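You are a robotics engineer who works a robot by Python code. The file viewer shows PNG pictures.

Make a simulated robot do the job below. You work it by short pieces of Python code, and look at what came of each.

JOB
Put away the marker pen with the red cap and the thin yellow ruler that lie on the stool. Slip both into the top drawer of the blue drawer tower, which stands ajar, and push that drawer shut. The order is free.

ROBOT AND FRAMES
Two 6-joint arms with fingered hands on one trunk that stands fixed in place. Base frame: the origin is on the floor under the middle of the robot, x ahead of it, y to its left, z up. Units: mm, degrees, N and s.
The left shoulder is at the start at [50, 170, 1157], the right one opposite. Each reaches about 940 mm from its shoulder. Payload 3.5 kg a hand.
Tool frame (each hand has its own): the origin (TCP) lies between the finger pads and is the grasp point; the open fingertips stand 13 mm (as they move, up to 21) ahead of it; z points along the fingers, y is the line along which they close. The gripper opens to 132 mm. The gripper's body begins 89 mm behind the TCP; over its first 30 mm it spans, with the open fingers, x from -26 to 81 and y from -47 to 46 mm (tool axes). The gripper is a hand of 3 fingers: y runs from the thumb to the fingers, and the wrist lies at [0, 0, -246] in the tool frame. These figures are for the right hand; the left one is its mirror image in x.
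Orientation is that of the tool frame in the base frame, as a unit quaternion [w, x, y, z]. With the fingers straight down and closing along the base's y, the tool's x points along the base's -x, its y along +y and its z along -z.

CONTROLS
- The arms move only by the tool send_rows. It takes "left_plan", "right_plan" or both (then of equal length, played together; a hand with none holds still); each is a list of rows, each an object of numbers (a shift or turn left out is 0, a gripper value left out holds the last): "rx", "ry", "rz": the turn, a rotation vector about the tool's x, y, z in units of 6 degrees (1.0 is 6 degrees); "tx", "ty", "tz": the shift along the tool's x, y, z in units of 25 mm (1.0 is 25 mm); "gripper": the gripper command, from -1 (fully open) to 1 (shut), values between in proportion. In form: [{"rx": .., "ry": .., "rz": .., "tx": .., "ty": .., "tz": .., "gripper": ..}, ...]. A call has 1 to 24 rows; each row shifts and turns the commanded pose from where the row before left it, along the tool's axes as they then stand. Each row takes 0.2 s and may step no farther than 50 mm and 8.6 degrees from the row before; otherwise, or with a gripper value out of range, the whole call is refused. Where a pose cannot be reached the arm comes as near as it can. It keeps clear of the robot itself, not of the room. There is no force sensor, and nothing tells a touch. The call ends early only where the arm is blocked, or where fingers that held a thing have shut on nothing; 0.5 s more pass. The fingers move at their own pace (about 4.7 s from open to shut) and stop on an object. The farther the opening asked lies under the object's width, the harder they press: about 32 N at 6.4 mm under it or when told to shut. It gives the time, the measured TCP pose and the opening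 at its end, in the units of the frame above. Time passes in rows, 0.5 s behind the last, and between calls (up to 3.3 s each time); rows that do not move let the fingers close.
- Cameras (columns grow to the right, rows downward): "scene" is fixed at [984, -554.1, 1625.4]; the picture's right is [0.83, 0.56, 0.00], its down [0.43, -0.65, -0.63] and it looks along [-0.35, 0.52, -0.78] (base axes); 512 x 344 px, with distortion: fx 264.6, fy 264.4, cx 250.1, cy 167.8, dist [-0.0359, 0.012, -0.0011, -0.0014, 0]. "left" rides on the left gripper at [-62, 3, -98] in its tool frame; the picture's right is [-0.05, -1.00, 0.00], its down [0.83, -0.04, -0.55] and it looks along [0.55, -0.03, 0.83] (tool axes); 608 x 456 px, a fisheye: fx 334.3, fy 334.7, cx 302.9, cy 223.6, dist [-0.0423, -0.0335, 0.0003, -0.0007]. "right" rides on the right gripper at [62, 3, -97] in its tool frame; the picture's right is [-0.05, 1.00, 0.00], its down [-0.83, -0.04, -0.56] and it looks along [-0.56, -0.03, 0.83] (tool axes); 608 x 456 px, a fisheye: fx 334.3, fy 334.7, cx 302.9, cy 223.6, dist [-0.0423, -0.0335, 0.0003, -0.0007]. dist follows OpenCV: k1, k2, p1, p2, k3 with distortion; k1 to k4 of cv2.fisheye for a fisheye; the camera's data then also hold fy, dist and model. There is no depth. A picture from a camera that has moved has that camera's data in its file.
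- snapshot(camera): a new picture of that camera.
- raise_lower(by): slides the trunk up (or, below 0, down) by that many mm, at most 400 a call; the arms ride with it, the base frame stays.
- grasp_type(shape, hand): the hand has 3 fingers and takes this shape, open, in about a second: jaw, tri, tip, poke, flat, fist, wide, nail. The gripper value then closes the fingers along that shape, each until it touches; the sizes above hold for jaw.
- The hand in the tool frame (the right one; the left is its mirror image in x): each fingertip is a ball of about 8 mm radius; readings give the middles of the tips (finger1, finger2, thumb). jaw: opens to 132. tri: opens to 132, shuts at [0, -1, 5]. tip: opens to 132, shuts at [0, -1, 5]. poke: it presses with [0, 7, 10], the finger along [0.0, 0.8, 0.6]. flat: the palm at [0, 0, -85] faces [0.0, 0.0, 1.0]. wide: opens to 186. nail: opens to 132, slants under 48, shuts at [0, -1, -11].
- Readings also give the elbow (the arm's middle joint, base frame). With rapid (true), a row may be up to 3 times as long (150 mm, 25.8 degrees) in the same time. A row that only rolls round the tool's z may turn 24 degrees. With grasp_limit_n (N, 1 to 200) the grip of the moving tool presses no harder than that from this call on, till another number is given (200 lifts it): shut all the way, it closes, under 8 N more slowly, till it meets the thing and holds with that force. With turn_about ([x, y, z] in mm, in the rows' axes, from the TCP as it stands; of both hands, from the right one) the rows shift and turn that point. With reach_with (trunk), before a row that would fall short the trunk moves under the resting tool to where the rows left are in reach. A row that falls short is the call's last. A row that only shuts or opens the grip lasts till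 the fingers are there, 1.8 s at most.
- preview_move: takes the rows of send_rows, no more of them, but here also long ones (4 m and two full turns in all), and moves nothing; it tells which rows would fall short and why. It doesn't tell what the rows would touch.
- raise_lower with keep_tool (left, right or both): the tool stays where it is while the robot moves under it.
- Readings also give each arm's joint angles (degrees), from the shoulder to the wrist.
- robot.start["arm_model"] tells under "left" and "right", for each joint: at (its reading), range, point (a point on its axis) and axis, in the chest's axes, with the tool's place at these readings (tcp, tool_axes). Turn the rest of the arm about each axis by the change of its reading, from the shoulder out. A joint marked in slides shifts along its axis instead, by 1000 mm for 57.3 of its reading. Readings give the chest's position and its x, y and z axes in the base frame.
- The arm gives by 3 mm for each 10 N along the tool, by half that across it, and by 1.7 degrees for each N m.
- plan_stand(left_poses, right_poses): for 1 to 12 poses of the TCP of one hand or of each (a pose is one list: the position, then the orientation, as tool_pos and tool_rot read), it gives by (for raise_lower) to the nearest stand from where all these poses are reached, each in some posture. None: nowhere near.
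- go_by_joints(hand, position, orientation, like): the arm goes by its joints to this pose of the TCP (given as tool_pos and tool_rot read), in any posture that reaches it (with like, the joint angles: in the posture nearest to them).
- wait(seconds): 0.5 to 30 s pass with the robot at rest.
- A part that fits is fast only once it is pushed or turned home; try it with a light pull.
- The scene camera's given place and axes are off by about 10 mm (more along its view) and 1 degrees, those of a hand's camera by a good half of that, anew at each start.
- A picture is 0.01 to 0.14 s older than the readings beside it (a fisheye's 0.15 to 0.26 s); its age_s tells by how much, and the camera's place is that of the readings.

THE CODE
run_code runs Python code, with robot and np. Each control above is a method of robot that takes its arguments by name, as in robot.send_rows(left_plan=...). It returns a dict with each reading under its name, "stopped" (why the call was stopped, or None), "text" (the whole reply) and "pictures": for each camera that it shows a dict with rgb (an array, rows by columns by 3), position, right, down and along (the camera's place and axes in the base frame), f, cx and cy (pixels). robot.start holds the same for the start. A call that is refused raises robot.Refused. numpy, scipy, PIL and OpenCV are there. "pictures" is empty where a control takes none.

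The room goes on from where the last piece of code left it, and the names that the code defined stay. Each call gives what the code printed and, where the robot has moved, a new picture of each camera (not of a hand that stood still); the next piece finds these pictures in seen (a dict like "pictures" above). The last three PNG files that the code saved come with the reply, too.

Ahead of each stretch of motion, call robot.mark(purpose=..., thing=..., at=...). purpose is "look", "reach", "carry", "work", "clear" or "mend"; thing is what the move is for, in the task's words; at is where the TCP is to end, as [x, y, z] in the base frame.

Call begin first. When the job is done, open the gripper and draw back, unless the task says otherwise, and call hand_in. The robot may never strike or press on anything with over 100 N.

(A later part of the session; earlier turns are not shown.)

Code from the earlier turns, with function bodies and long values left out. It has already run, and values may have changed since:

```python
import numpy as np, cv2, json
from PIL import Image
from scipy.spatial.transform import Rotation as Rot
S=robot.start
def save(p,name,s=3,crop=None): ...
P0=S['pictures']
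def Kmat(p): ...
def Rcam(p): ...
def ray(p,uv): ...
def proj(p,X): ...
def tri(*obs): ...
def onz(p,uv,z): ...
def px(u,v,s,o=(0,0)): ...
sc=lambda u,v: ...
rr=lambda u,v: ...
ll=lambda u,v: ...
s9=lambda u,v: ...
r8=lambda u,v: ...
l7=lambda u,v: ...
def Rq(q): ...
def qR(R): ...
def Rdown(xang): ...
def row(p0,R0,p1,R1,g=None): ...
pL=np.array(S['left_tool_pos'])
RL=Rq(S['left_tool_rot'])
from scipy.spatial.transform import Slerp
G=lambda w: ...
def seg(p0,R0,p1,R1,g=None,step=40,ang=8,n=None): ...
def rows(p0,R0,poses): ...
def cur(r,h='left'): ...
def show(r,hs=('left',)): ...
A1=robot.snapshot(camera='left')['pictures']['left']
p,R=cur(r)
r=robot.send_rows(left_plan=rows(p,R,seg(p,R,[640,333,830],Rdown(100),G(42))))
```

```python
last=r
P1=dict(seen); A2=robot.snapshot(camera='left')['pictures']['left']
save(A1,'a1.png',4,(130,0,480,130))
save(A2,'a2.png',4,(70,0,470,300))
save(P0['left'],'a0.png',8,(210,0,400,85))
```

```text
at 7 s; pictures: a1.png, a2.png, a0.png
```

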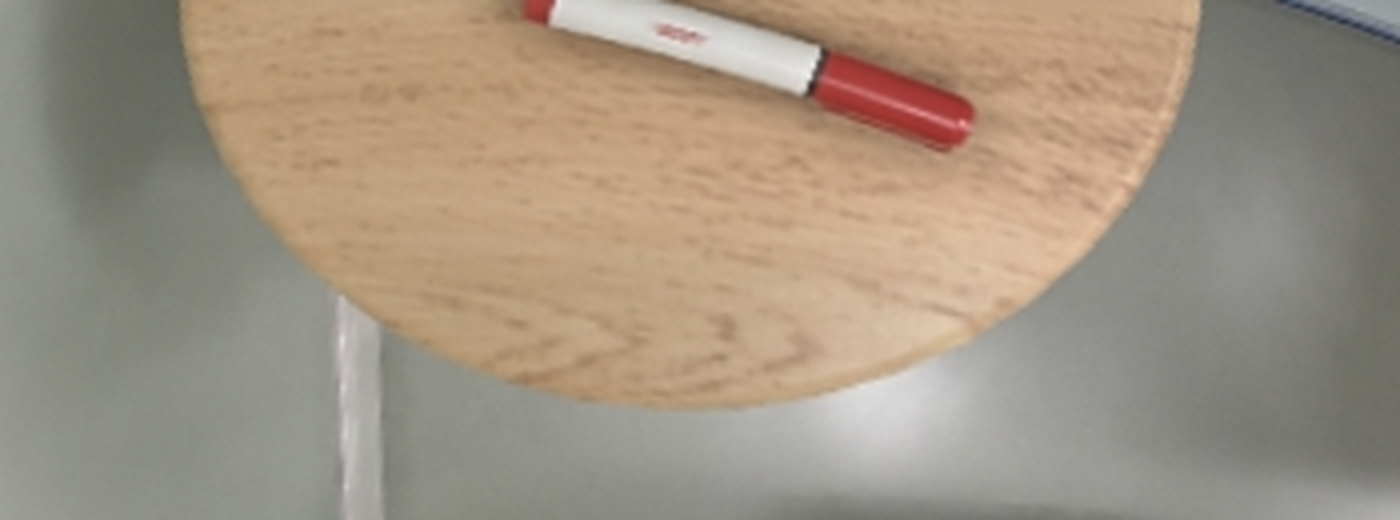

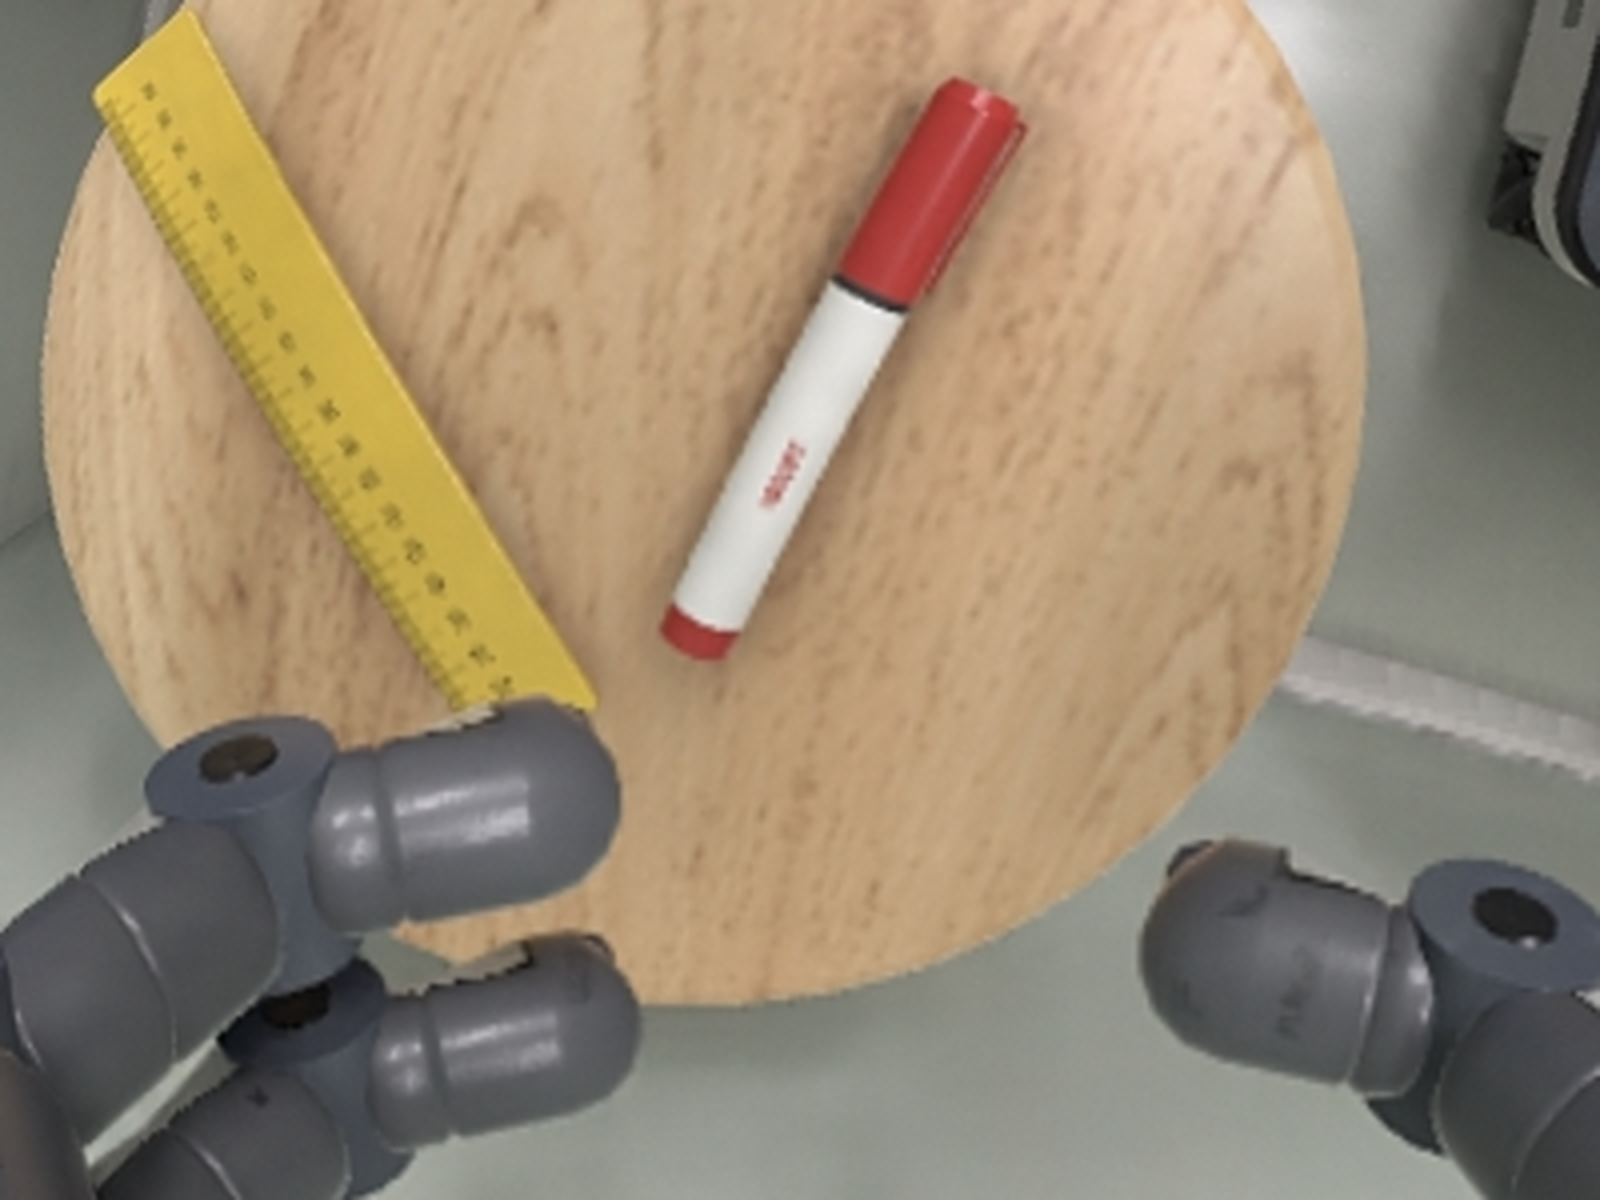

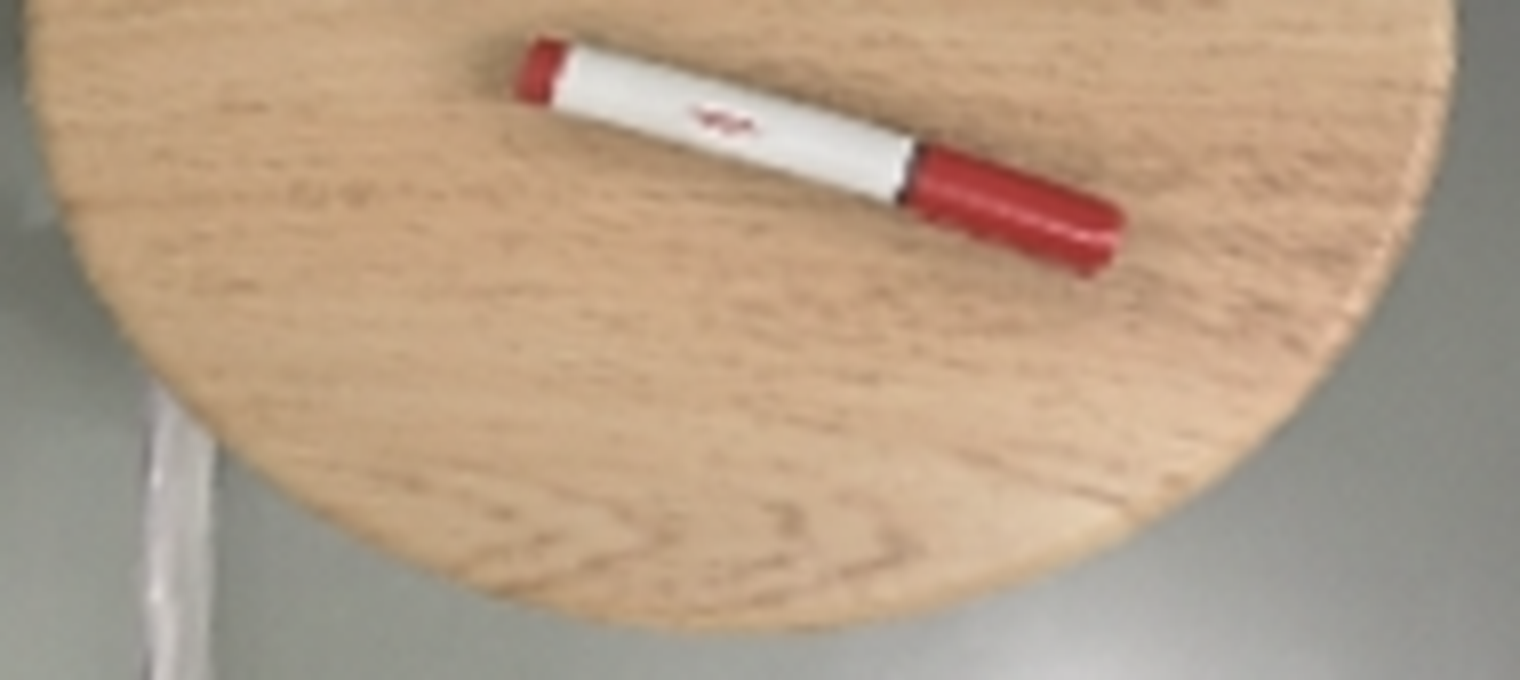

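```python
from scipy.optimize import least_squares
X0,X1,Y0,Y1=520,900,170,540
def ortho(p,z,res=0.5,box=None):
    x0,x1,y0,y1=box or (X0,X1,Y0,Y1)
    xs=np.arange(x0,x1,res);ys=np.arange(y1,y0,-res)
    gx,gy=np.meshgrid(xs,ys);uv=proj(p,np.c_[gx.ravel(),gy.ravel(),np.full(gx.size,z)]).reshape(*gx.shape,2).astype(np.float32)
    return cv2.remap(p['rgb'],uv[...,0],uv[...,1],cv2.INTER_CUBIC)
def woodmask(o):
    h=cv2.cvtColor(o,cv2.COLOR_RGB2HSV); m=((h[...,0]>7)&(h[...,0]<20)&(h[...,1]>45)&(h[...,1]<150)&(h[...,2]>110)).astype(np.uint8)
    return cv2.erode(cv2.morphologyEx(m,cv2.MORPH_CLOSE,np.ones((5,5))),np.ones((13,13)))
def hp(o):
    g=cv2.cvtColor(o,cv2.COLOR_RGB2GRAY).astype(np.float32); return cv2.GaussianBlur(g,(0,0),2)-cv2.GaussianBlur(g,(0,0),7)
def match(pa,pb,z,W=30,Sr=24,thr=0.7,ca=None,cb=None):
    ca=ca or pa;cb=cb or pb
    oa,ob=ortho(ca,z),ortho(cb,z);ma,mb=woodmask(oa),woodmask(ob);ha,hb=hp(oa),hp(ob);out=[]
    for i in range(W+Sr,oa.shape[0]-W-Sr,25):
        for j in range(W+Sr,oa.shape[1]-W-Sr,25):
            if ma[i-W:i+W,j-W:j+W].min()==0 or mb[i-W:i+W,j-W:j+W].min()==0: continue
            c=cv2.matchTemplate(hb[i-W-Sr:i+W+Sr,j-W-Sr:j+W+Sr],ha[i-W:i+W,j-W:j+W],cv2.TM_CCOEFF_NORMED)
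            _,m,_,(u,v)=cv2.minMaxLoc(c)
            if m<thr or min(u,v)==0 or max(u,v)==2*Sr: continue
            du=(c[v,u-1]-c[v,u+1])/(2*(c[v,u-1]-2*m+c[v,u+1]));dv=(c[v-1,u]-c[v+1,u])/(2*(c[v-1,u]-2*m+c[v+1,u]))
            a=[X0+j*.5,Y1-i*.5,z];b=[a[0]+(u+du-Sr)*.5,a[1]-(v+dv-Sr)*.5,z]
            out.append((proj(ca,a)[0],proj(cb,b)[0],m))
    return out
def corr(p,x):
    R=Rcam(p);R2=R@Rot.from_rotvec(np.radians(x[:3])).as_matrix();q=dict(p)
    q['position']=np.array(p['position'])+R@x[3:6];q['right'],q['down'],q['along']=R2.T;return q
def onzs(p,uvs,z):
    n=cv2.fisheye.undistortPoints(np.array(uvs,float).reshape(-1,1,2),Kmat(p),np.array(p['dist'],float)).reshape(-1,2)
    d=np.c_[n,np.ones(len(n))]@Rcam(p).T;o=np.array(p['position']);return o+d*((z-o[2])/d[:,2])[:,None]
def solve(views,M):
    def res(x):
        cs=[corr(v,x[:6]+x[7+6*k:13+6*k]) for k,v in enumerate(views)];e=[]
        for (a,b),m in M.items():
            if m: e+=list(((onzs(cs[a],[t[0] for t in m],x[6])-onzs(cs[b],[t[1] for t in m],x[6]))[:,:2]/0.7).ravel())
        pr=np.r_[x[:3]/0.4,x[3:6]/3.5,(x[7:].reshape(-1,6)/[.1,.1,.1,.5,.5,.5]).ravel()]
        e=np.array(e);return np.r_[np.sign(e)*np.sqrt(2*(np.sqrt(1+e*e)-1)),pr]
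    s=least_squares(res,np.r_[np.zeros(6),643,np.zeros(6*len(views))])
    cov=np.linalg.inv(s.jac.T@s.jac);print(s.x[:7].round(2),np.sqrt(np.diag(cov))[:7].round(2),np.sqrt(np.mean(s.fun**2)));return s.x
views=[P0['left'],A1,A2]
M={(a,b):match(views[a],views[b],643) for a,b in [(0,1),(0,2),(1,2)]};print({k:len(v) for k,v in M.items()})
x=solve(views,M)
Image.fromarray(np.hstack([ortho(corr(v,x[:6]),x[6]) for v in views[1:]])).save('o.png')
a2=lambda u,v:(corr(A2,x[:6]),px(u,v,4,(70,0)))
print('pen',[onz(*a2(*q),x[6]+9).round(1) for q in [(985,92),(868,296),(696,645),(832,282),(905,316)]])
print('ruler',[onz(*a2(*q),x[6]+2).round(1) for q in [(189,8),(91,93),(602,707),(455,710)]])
```

```text
{(0, 1): 86, (0, 2): 82, (1, 2): 74}
[-0.0000e+00  1.2000e-01  5.0000e-02  4.1000e+00  1.3500e+00  8.6000e-01
  6.4949e+02] [0.18 0.28 0.35 1.54 2.25 3.   3.76] 0.2558062383486031
pen [array([640.1, 265.9, 658.5]), array([652.7, 313.5, 658.5]), array([673.6, 397.4, 658.5]), array([660.3, 312. , 658.5]), array([644.5, 316.1, 658.5])]
ruler [array([824.9, 257.9, 651.5]), array([851.6, 277.9, 651.5]), array([694.1, 420.7, 651.5]), array([730.7, 428.7, 651.5])]
at 7 s; pictures: o.png
```

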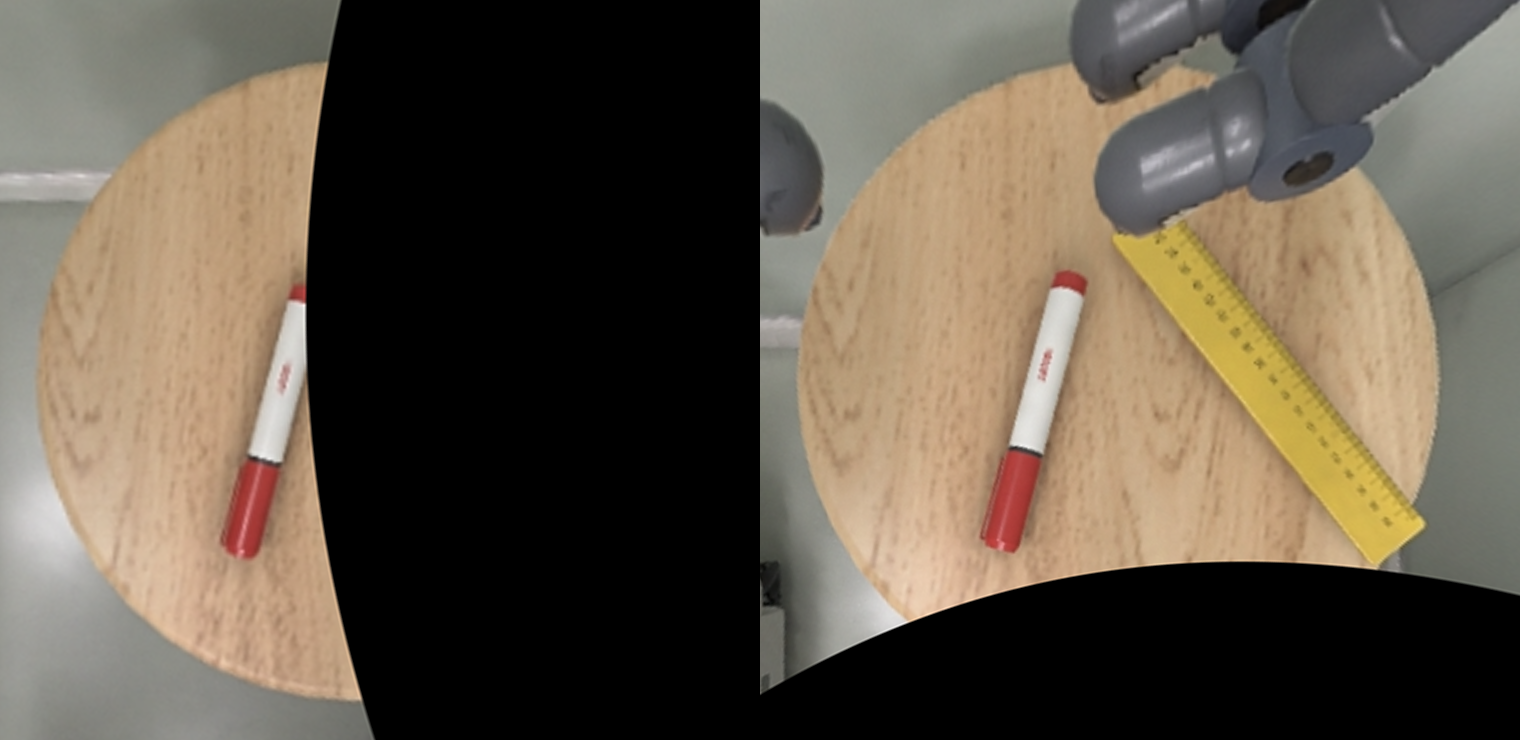

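```python
p,R=cur(last)
tips=p+R.apply(np.array(last['left_fingertips']))
for c in (A2,corr(A2,x[:6])): print(((proj(c,tips)-[70,0]+.5)*4).round())
cmd=(np.array([640,333,830.]),Rdown(100))
tgt=(np.array([657,333,690.]),Rdown(75.7))
r=robot.send_rows(left_plan=rows(*cmd,seg(*cmd,*tgt,G(29),step=30))); show(r); last=r; cmd=tgt
```

```text
[[ 588.  780.]
 [ 621. 1038.]
 [1306.  947.]]
[[ 532.  763.]
 [ 570. 1023.]
 [1259.  931.]]
t 8.5 stopped None chest [1.7, 1.8, 958.1]
left [656.2 333.3 690.2] x [ 0.246  0.969 -0.002] z [-0.004 -0.001 -1.   ] w 28.0 [[-12.5, 21.7, -11.1], [12.0, 21.9, -11.0], [0.0, -24.3, -11.9]] [15.1, 88.1, 0.0, 11.9, 0.0, -88.3, -29.3]
at 9 s; pictures: scene, left
```

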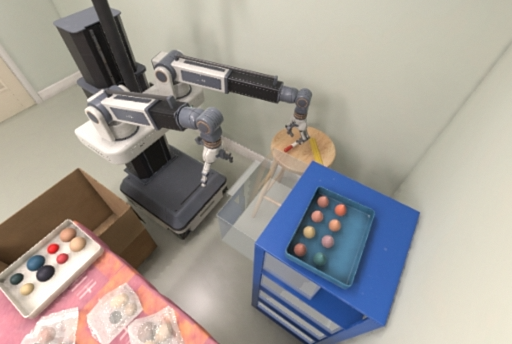

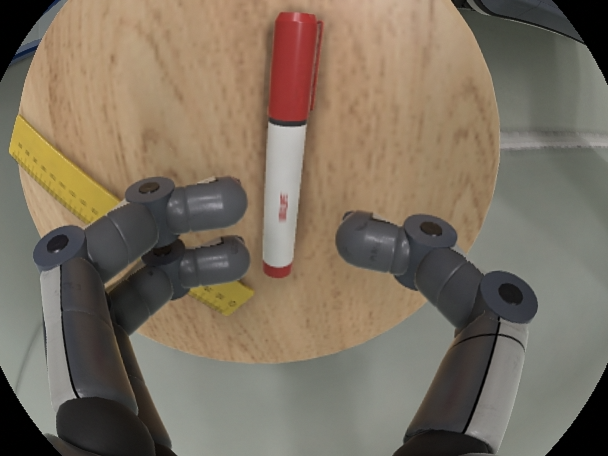

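```python
A3=robot.snapshot(camera='left')['pictures']['left']
views.append(A3)
for a in (0,1,2): M[(a,3)]=match(views[a],A3,x[6],ca=corr(views[a],x[:6]),cb=corr(A3,x[:6]))
print({k:len(v) for k,v in M.items()})
x=solve(views,M)
c3=corr(A3,x[:6]);c2=corr(A2,x[:6])
save(A3,'a3.png',4,(0,0,420,330))
def penfit(c,z):
    o=ortho(c,z);h=cv2.cvtColor(o,cv2.COLOR_RGB2HSV);m=((h[...,1]<35)&(h[...,2]>130)).astype(np.uint8)
    m[:, :220]=0;m[:,350:]=0;m[:270]=0;m[480:]=0
    n,l,st,ce=cv2.connectedComponentsWithStats(m);k=1+np.argmax(st[1:,4]);i,j=np.nonzero(l==k);P=np.c_[X0+j*.5,Y1-i*.5]
    c0=P.mean(0);u,s,vt=np.linalg.svd(P-c0,full_matrices=False);return c0.round(1),np.degrees(np.arctan2(vt[0,1],vt[0,0]))%180,(s/np.sqrt(len(P))*12**.5).round(1)
for c in (c2,c3): print(penfit(c,x[6]+8.7))
```

```text
{(0, 1): 86, (0, 2): 82, (1, 2): 74, (0, 3): 20, (1, 3): 20, (2, 3): 32}
[ 2.000e-01 -2.100e-01 -4.000e-02  5.300e+00  1.330e+00  1.020e+00
  6.382e+02] [0.17 0.26 0.35 1.26 2.18 2.99 3.62] 0.7714209861003268
(array([664. , 354.8]), np.float64(75.09591452471098), array([84., 17.]))
(array([666.1, 352.1]), np.float64(73.12690716706504), array([80.9, 16.3]))
at 9 s; pictures: a3.png
```

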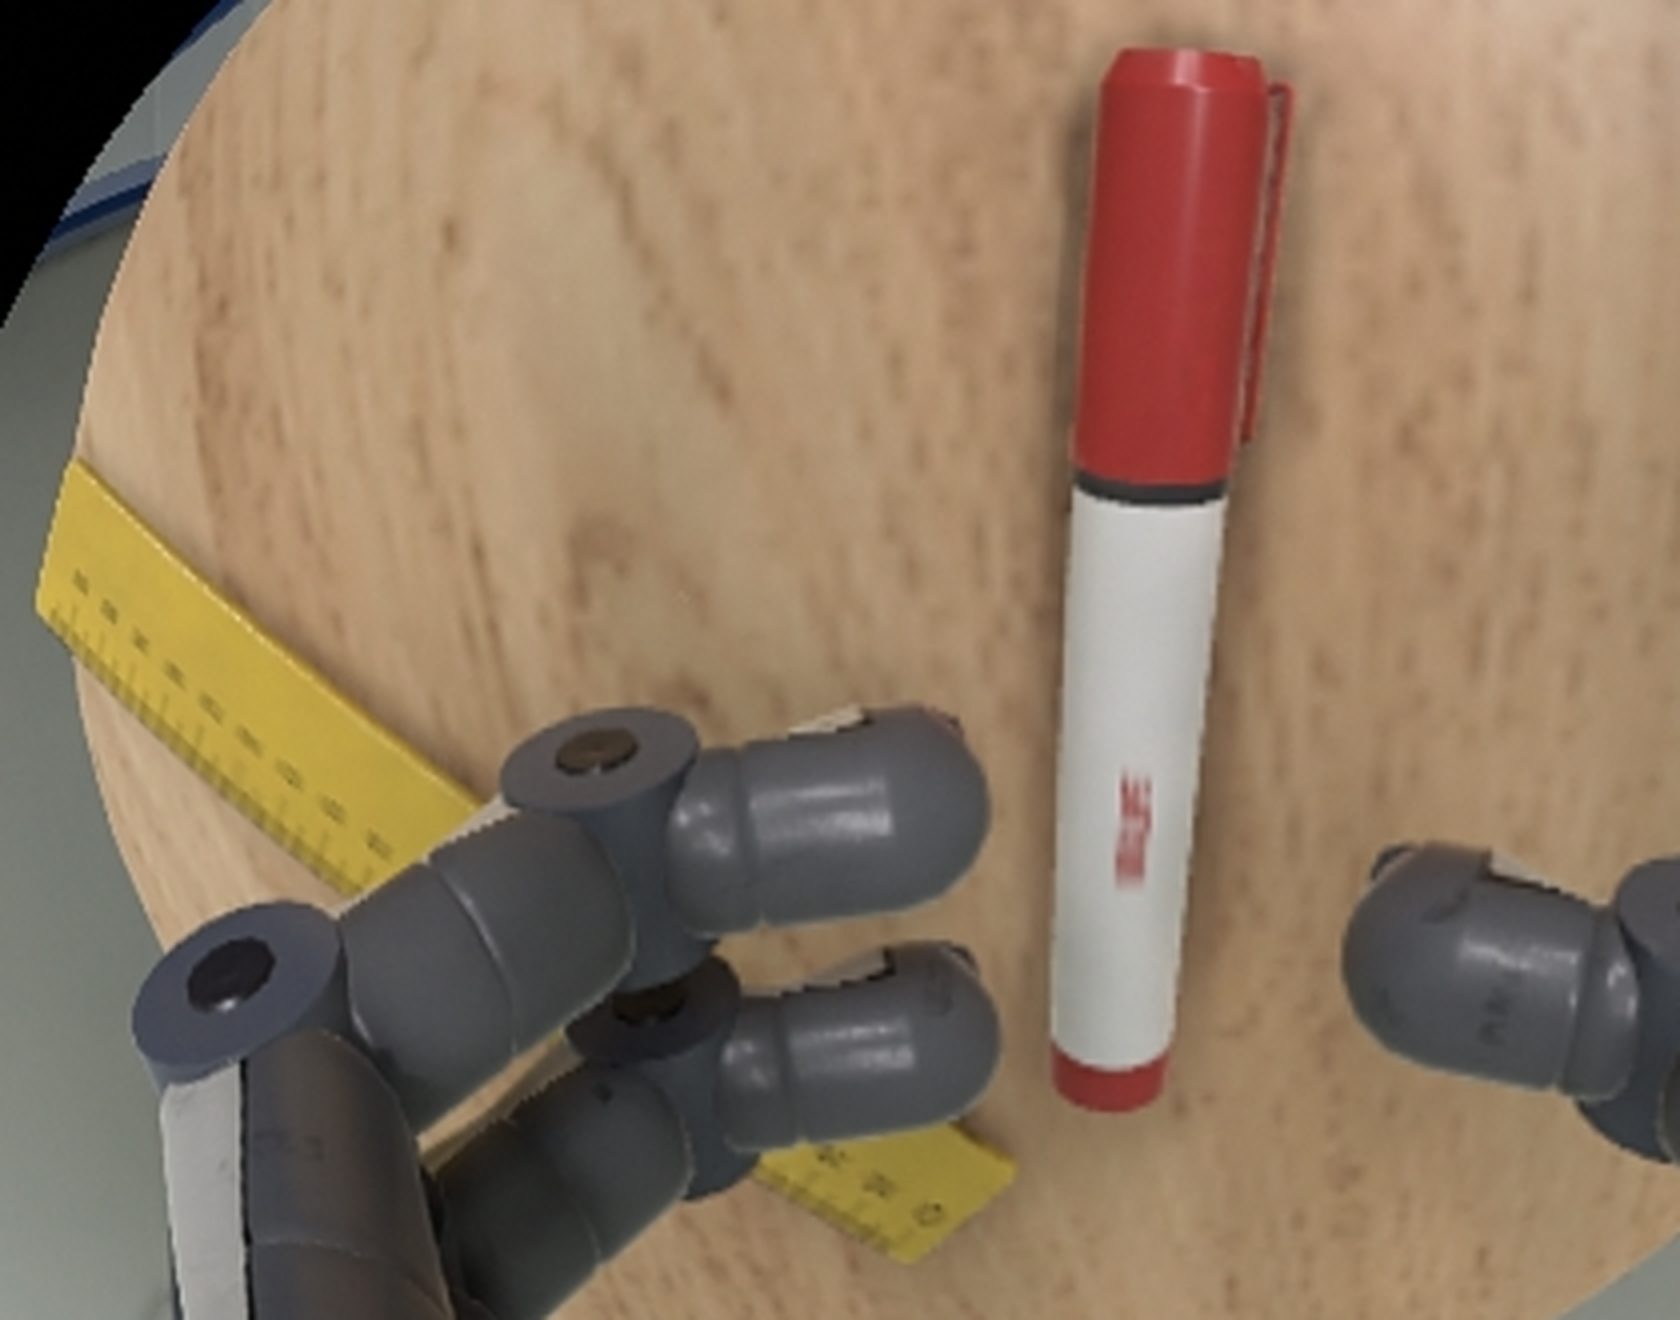

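```python
cs=[corr(v,x[:6]+x[7+6*k:13+6*k]) for k,v in enumerate(views)]
print(x[7:].reshape(-1,6).round(2))
for (a,b),m in M.items():
    e=np.linalg.norm((onzs(cs[a],[t[0] for t in m],x[6])-onzs(cs[b],[t[1] for t in m],x[6])),axis=1);print((a,b),np.percentile(e,[50,90,100]).round(2))
for v in views: print(v['position'],v['right'],v['along'],v['age_s'])
x0=np.array([0,.12,.05,4.1,1.35,.86])
Image.fromarray(np.hstack([ortho(corr(v,x0),649.5) for v in views[2:]])).save('o.png')
for z in (638,644,650,656):
    print(z,[penfit(corr(v,x0),z+8.7) for v in (A2,A3)])
```

```text
[[-0.15  0.06  0.27  0.55  1.01 -0.95]
 [ 0.08 -0.22  0.24 -0.3  -0.58  0.31]
 [ 0.15 -0.16  0.09 -0.54 -1.8   3.36]
 [-0.07  0.3  -0.59  0.4   1.4  -2.71]]
(0, 1) [0.15 0.34 0.57]
(0, 2) [0.31 0.52 0.84]
(1, 2) [0.21 0.42 0.79]
(0, 3) [0.56 1.26 1.77]
(1, 3) [0.63 1.15 1.87]
(2, 3) [1.17 3.58 4.35]
[ 634.7  351.6 1262.5] [ 0.0518 -0.9986 -0.0016] [-0.5546 -0.0274 -0.8317] 0.225
[ 634.   350.6 1063.7] [ 5.400e-02 -9.985e-01  3.000e-04] [-0.5552 -0.0303 -0.8312] 0.229
[653.2 273.3 928.4] [-0.9742 -0.226  -0.0011] [-0.1251  0.5435 -0.83  ] 0.226
[644.2 272.  789.3] [-0.9806  0.196   0.0023] [ 0.1066  0.5429 -0.8331] 0.231
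638 [(array([663.3, 355.7]), np.float64(75.20893135711464), array([84.1, 17. ])), (array([666.6, 352.9]), np.float64(73.27719603823797), array([81.4, 16.4]))]
644 [(array([663., 354.]), np.float64(75.19692552628041), array([82.3, 16.7])), (array([665.4, 349.6]), np.float64(73.2406133025037), array([78. , 15.7]))]
650 [(array([662.7, 352.2]), np.float64(75.2007902196993), array([80.5, 16.3])), (array([664.3, 346.3]), np.float64(73.24940351945065), array([74.5, 15. ]))]
656 [(array([662.3, 350.5]), np.float64(75.21194724039759), array([78.7, 15.9])), (array([663.3, 342.9]), np.float64(73.24336651160498), array([71.1, 14.3]))]
at 9 s; pictures: o.png
```

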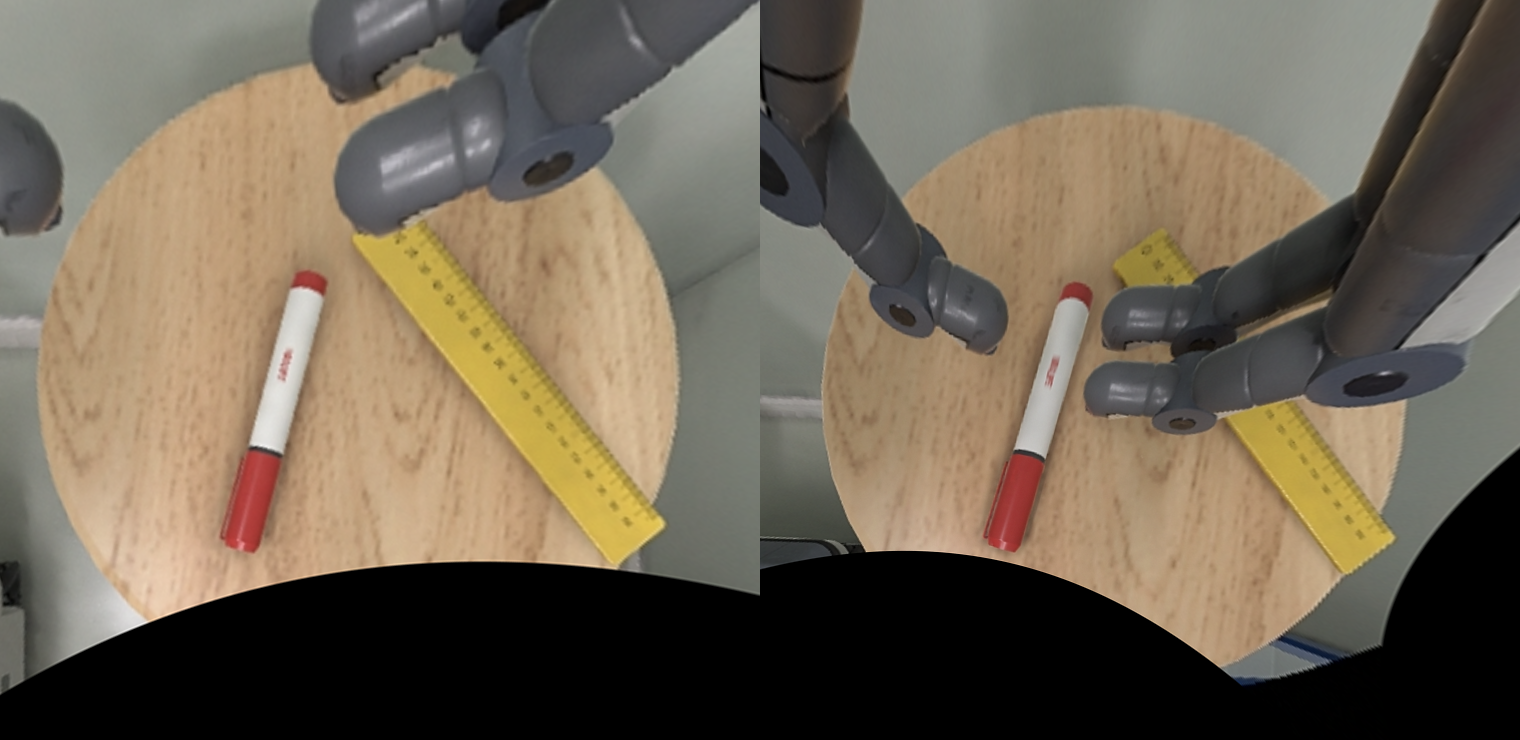

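```python
s_=robot.snapshot(camera='left');print(s_.get('time'),np.abs(s_['pictures']['left']['rgb'].astype(int)-A3['rgb']).mean())
r=robot.wait(seconds=0.5);show(r);last=r
A3b=robot.snapshot(camera='left')['pictures']['left'];print(np.abs(A3b['rgb'].astype(int)-A3['rgb']).mean())
views[3]=A3b
for a in (0,1,2): M[(a,3)]=match(views[a],A3b,649.5,ca=corr(views[a],x0),cb=corr(A3b,x0))
print({k:len(v) for k,v in M.items()})
x=solve(views,M)
print([penfit(corr(v,x[:6]),x[6]+8.7) for v in (A2,A3b)])
```

```text
None 2.380482456140351
t 9.0 stopped None chest [1.6, 1.7, 958.1]
left [657.5 333.4 692.4] x [ 0.244  0.97  -0.   ] z [-0.003  0.    -1.   ] w 28.0 [[-12.5, 21.7, -11.1], [12.0, 21.9, -11.0], [0.0, -24.3, -11.9]] [15.0, 88.2, 0.0, 11.9, 0.0, -88.2, -29.2]
7.713981705909511
{(0, 1): 86, (0, 2): 82, (1, 2): 74, (0, 3): 38, (1, 3): 30, (2, 3): 51}
[-8.0000e-02 -0.0000e+00 -8.0000e-02  4.7800e+00  1.2200e+00  8.3000e-01
  6.4808e+02] [0.12 0.25 0.34 1.08 2.08 2.95 3.58] 0.2798393923615766
[(array([662.8, 353.1]), np.float64(75.23372746765216), array([81.2, 16.4])), (array([663. , 355.4]), np.float64(75.2048750911662), array([82.6, 16.6]))]
at 9 s; pictures: scene
```

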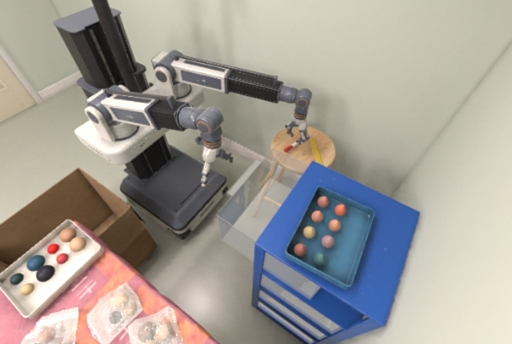

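```python
tgt=(np.array([658.2,333,643.5]),Rdown(75.2))
mid=(np.array([658.2,333,655.]),Rdown(75.2))
r=robot.send_rows(left_plan=rows(*cmd,seg(*cmd,*mid,n=2)+seg(*mid,*tgt,n=3)+[(*tgt,None)])); show(r); last=r; cmd=tgt
A4=robot.snapshot(camera='left')['pictures']['left']
save(A4,'a4.png',5,(160,120,460,320))
```

```text
t 10.3 stopped None chest [1.4, 1.6, 958.2]
left [658.3 331.8 644.9] x [0.254 0.967 0.   ] z [ 0.  0. -1.] w 28.1 [[-12.5, 21.7, -11.1], [12.0, 21.9, -11.0], [0.0, -24.3, -11.9]] [15.0, 84.1, 0.0, 12.2, 0.0, -84.1, -29.6]
at 10 s; pictures: scene, left, a4.png
```

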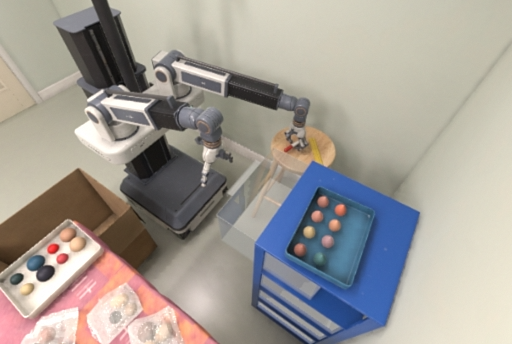

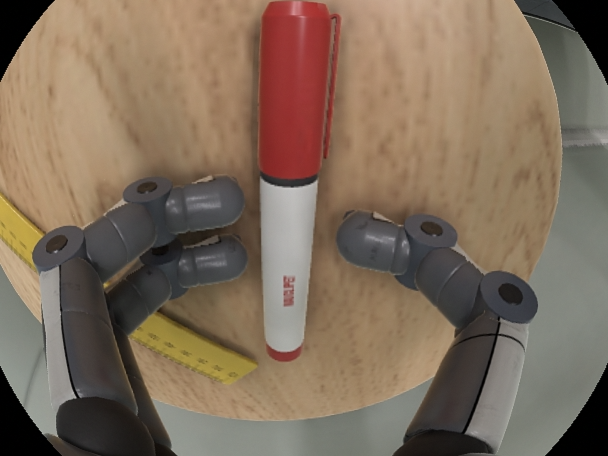

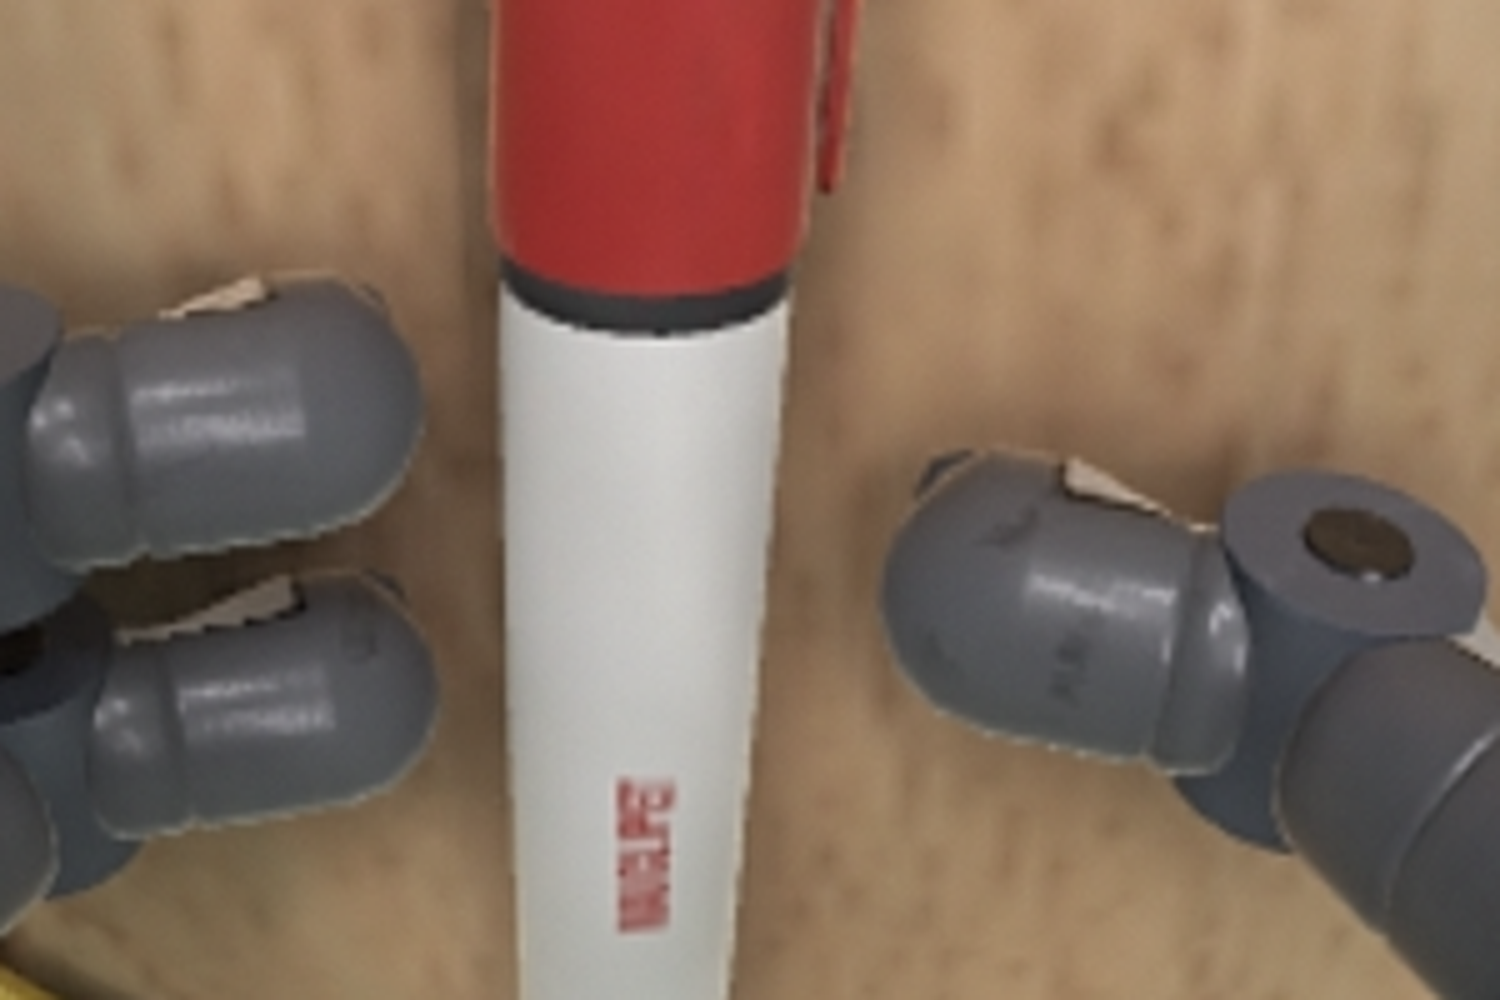

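```python
views.append(A4)
for a in (2,3): M[(a,4)]=match(views[a],A4,x[6],ca=corr(views[a],x[:6]),cb=corr(A4,x[:6]))
print({k:len(v) for k,v in M.items()})
x=solve(views,M)
p,R=cur(last);tips=p+R.apply(np.array(last['left_fingertips']))
c=corr(A4,x[:6]);im=cv2.resize(A4['rgb'][120:320,160:460],None,fx=5,fy=5,interpolation=cv2.INTER_CUBIC)
def drawball(im,c,T,rad,s,o):
    d=T-c['position'];d/=np.linalg.norm(d);a=np.cross(d,[0,0.3,1]);a/=np.linalg.norm(a);b=np.cross(d,a)
    t=np.linspace(0,6.283,40);uv=(proj(c,T+rad*(np.outer(np.cos(t),a)+np.outer(np.sin(t),b)))-o+.5)*s
    for u in uv: cv2.circle(im,(int(u[0]),int(u[1])),2,(0,255,0),-1)
for T,rad in zip(tips,(8.2,8.2,9.5)): drawball(im,c,T,rad,5,np.array([160,120]))
Image.fromarray(im).save('a4.png')
p,R=cur(S);c=corr(P0['left'],x[:6]);im=cv2.resize(P0['left']['rgb'][140:280,40:540],None,fx=3,fy=3,interpolation=cv2.INTER_CUBIC)
for T,rad in zip(p+R.apply(np.array(S['left_fingertips'])),(8.2,8.2,9.5)): drawball(im,c,T,rad,3,np.array([40,140]))
Image.fromarray(im).save('a0.png')
```

```text
{(0, 1): 86, (0, 2): 82, (1, 2): 74, (0, 3): 38, (1, 3): 30, (2, 3): 51, (2, 4): 39, (3, 4): 59}
[-0.000e+00  3.000e-02 -4.000e-02  4.220e+00  1.370e+00  9.500e-01
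  6.457e+02] [0.1  0.24 0.34 0.93 2.04 2.94 3.54] 0.34051005560395087
at 10 s; pictures: a4.png, a0.png
```

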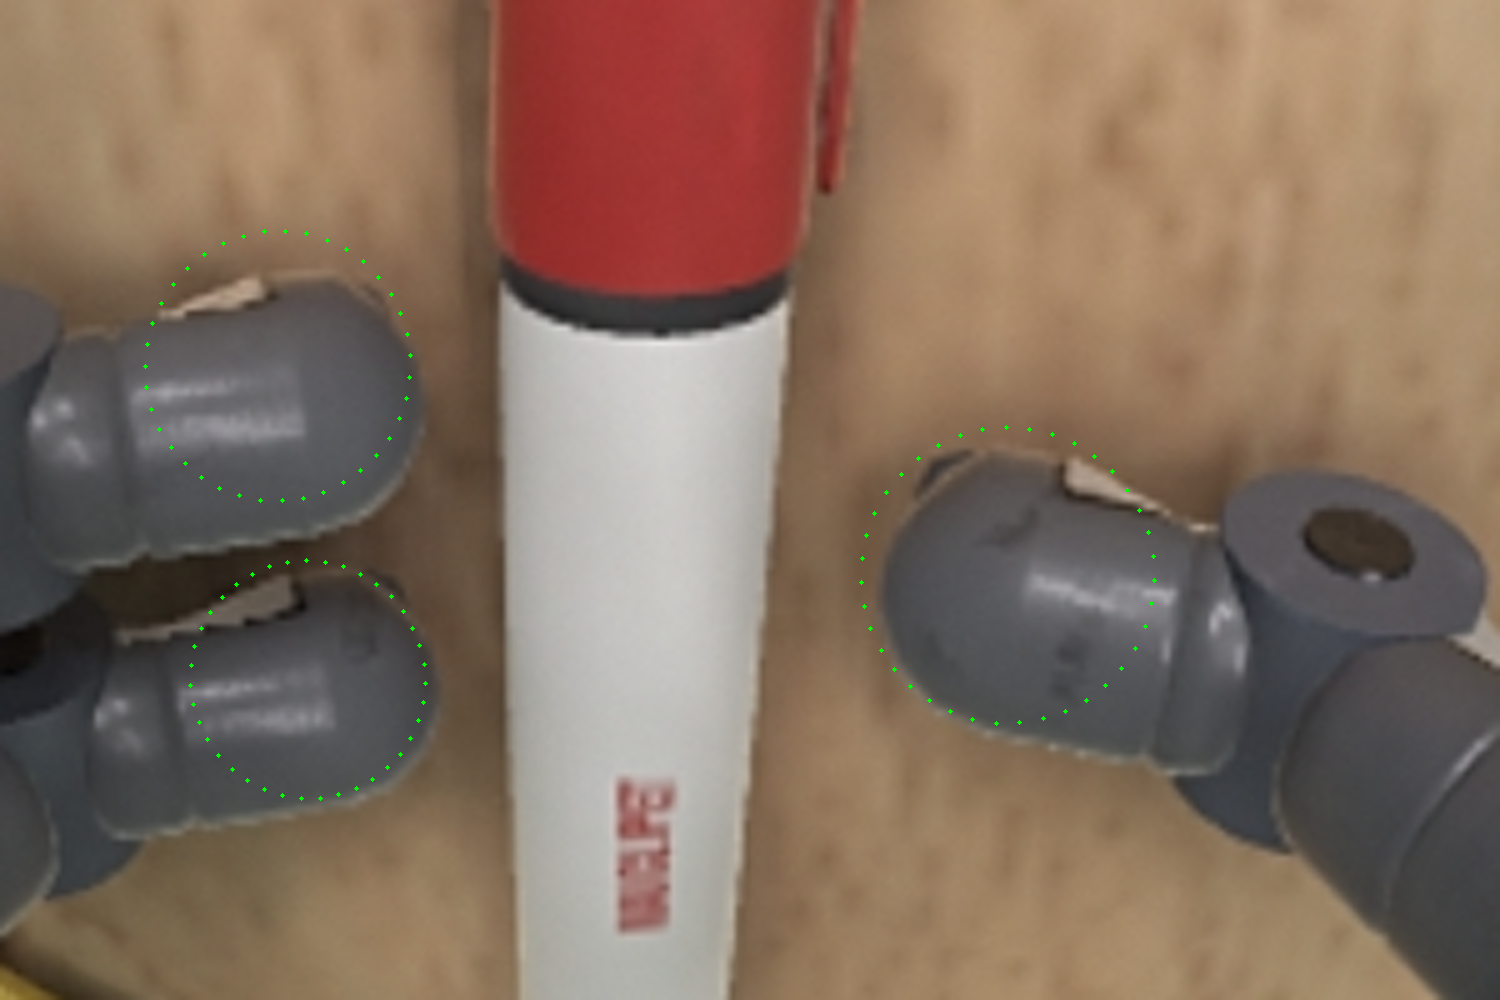

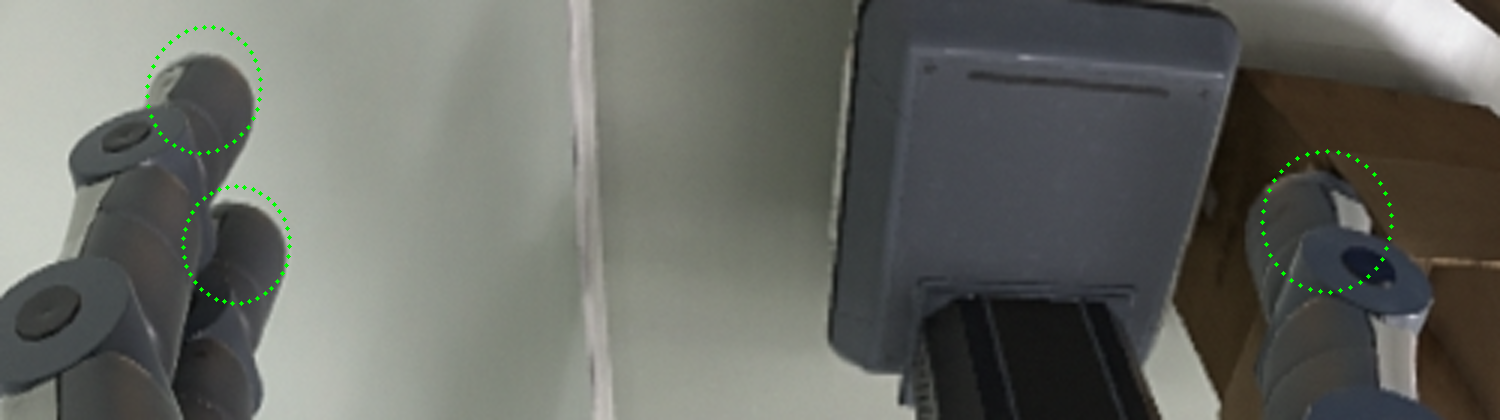

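```python
XC=np.array([0,0.03,-0.04,3.8,-0.2,0.0])
def intool(c,p,R,uv,xp):
    o,d=ray(c,uv);o=R.inv().apply(o-p);d=R.inv().apply(d);return (o+d*(xp-o[0])/d[0]).round(1)
p,R=cur(last);c=corr(A4,XC)
print('thumb knuckle',intool(c,p,R,(510,293),-10),intool(c,p,R,(537,300),-10),'finger',intool(c,p,R,(57,245),-21.5),intool(c,p,R,(32,255),-21.5))
tgt=(np.array([658.2,333,642.]),Rdown(75.2))
r=robot.send_rows(left_plan=rows(*cmd,[(*tgt,None),(*tgt,1)]),grasp_limit_n=8); show(r); cmd=tgt
if r['left_width']>19:
    r=robot.send_rows(left_plan=[{'gripper':1}]); show(r)
last=r
if 11<r['left_width']<19:
    robot.mark(purpose='carry',thing='marker pen with the red cap',at=[745,-10,672])
    a=(tgt[0]+[0,0,24],tgt[1]); b=(tgt[0]+[0,0,70],tgt[1])
    r=robot.send_rows(left_plan=rows(*cmd,seg(*cmd,*a,n=3)+seg(*a,*b,n=2))); show(r); cmd=b; last=r
```

```text
thumb knuckle [-10.  -59.3 -47.7] [-10.  -68.2 -51.4] finger [-21.5  54.1 -50.3] [-21.5  60.8 -55.2]
t 12.0 stopped None chest [1.3, 1.6, 958.1]
left [658.2 332.1 644.4] x [ 0.254  0.967 -0.001] z [ 0.001 -0.002 -1.   ] w 13.7 [[-11.9, 13.9, -10.6], [12.4, 12.2, -10.5], [-0.4, -16.1, -13.6]] [15.0, 84.0, 0.0, 12.1, 0.0, -83.9, -29.7]
t 13.6 stopped None chest [1.6, 1.8, 958.1]
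left [657.3 332.7 713.3] x [ 0.253  0.968 -0.002] z [-0.002 -0.001 -1.   ] w 12.7 [[-12.1, 12.8, -11.2], [12.4, 12.2, -10.5], [-0.4, -16.1, -13.6]] [15.0, 90.2, 0.0, 11.9, 0.0, -90.2, -29.7]
at 14 s; pictures: scene, left
```

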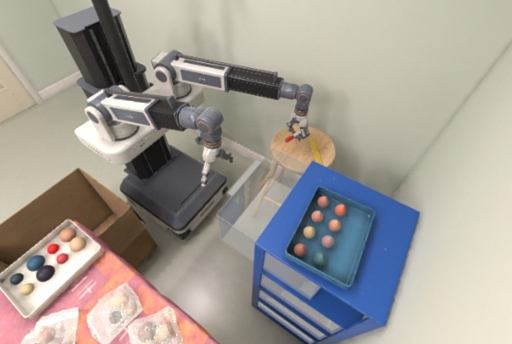

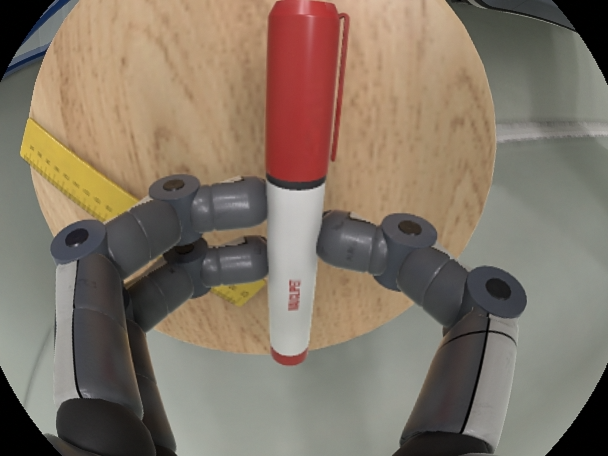

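```python
SH=np.array([50.5,171.4,959.])
def wrist(p,R): return np.array(p)+R.apply([0,0,-246.3])
def lean(p,yaw,lim=693):
    for t in np.arange(0,40,0.1):
        R=Rot.from_euler('y',-t,degrees=True)*Rdown(yaw)
        if np.linalg.norm(wrist(p,R)-SH)<=lim: return R,t
def bez(pts,R0,R1,step=42,g=None,f=lambda s:s,n=None):
    pts=np.array(pts,float);ts=np.linspace(0,1,400);C=[]
    for t in ts:
        q=pts.copy()
        while len(q)>1:q=q[:-1]*(1-t)+q[1:]*t
        C.append(q[0])
    C=np.array(C);L=np.r_[0,np.cumsum(np.linalg.norm(np.diff(C,axis=0),axis=1))]
    n=n or int(np.ceil(L[-1]/step))+1;w=np.ones(n);w[0]=w[-1]=.5;ss=np.cumsum(w)/w.sum()
    sl=Slerp([0,1],Rot.concatenate([R0,R1]))
    return [(np.array([np.interp(s*L[-1],L,C[:,k]) for k in range(3)]),sl(float(np.clip(f(s),0,1))),g) for s in ss]
pe=np.array([752,-5,912.]);Re,t=lean(pe,90);print(t)
poses=bez([cmd[0],[665,325,900],[700,260,945],pe],cmd[1],Re)+[(pe,Re,None)]
for p,R,g in poses: print(p.round(),round(np.linalg.norm(wrist(p,R)-SH)))
plan=rows(*cmd,poses);pv=robot.preview_move(left_plan=plan);print(pv['text'])
```

```text
14.0
[659. 332. 732.] 627
[662. 328. 772.] 627
[666. 319. 812.] 629
[673. 304. 849.] 634
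[682. 280. 880.] 640
[692. 248. 902.] 647
[703. 211. 914.] 652
[713. 172. 920.] 658
[722. 133. 922.] 663
[731.  94. 921.] 670
[740.  54. 918.] 678
[748.  15. 914.] 687
[752.  -5. 912.] 693
[752.  -5. 912.] 693
every row is in reach
left fingertips at the last pose, as now bent (base frame): [[761.0, -17.0, 927.0], [761.0, 7.0, 927.0], [732.0, -5.0, 922.0]]
at 14 s; pictures: scene
```

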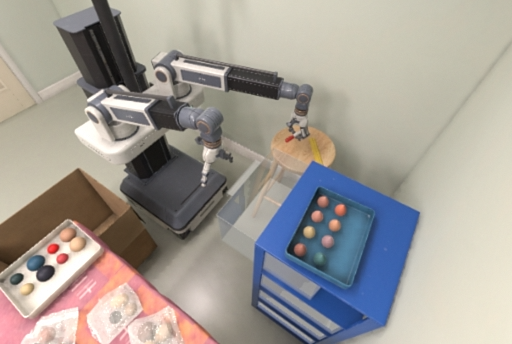

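```python
r=robot.send_rows(left_plan=plan); show(r,('left','right')); cmd=(pe,Re); last=r
B1=robot.snapshot(camera='left')['pictures']['left']
save(B1,'b1.png',2.5)
```

```text
t 16.9 stopped None chest [1.6, 1.3, 958.1]
left [750.4  -3.8 913.6] x [-0.004  1.    -0.001] z [ 0.244  0.001 -0.97 ] w 12.0 [[-12.1, 12.8, -11.2], [12.4, 12.2, -10.5], [0.1, -16.8, -11.7]] [-15.3, 106.3, 0.0, 15.6, -3.7, -92.7, 14.8]
right [ 544.5 -123.7  840.5] x [-1.    -0.002  0.002] z [-0.002 -0.002 -1.   ] w 132.1 [[12.4, 74.5, 5.1], [-12.4, 74.4, 5.3], [0.0, -75.3, 4.2]] [-5.3, 104.7, 0.0, 5.3, 0.0, -104.7, -84.7]
at 17 s; pictures: scene, left, b1.png
```

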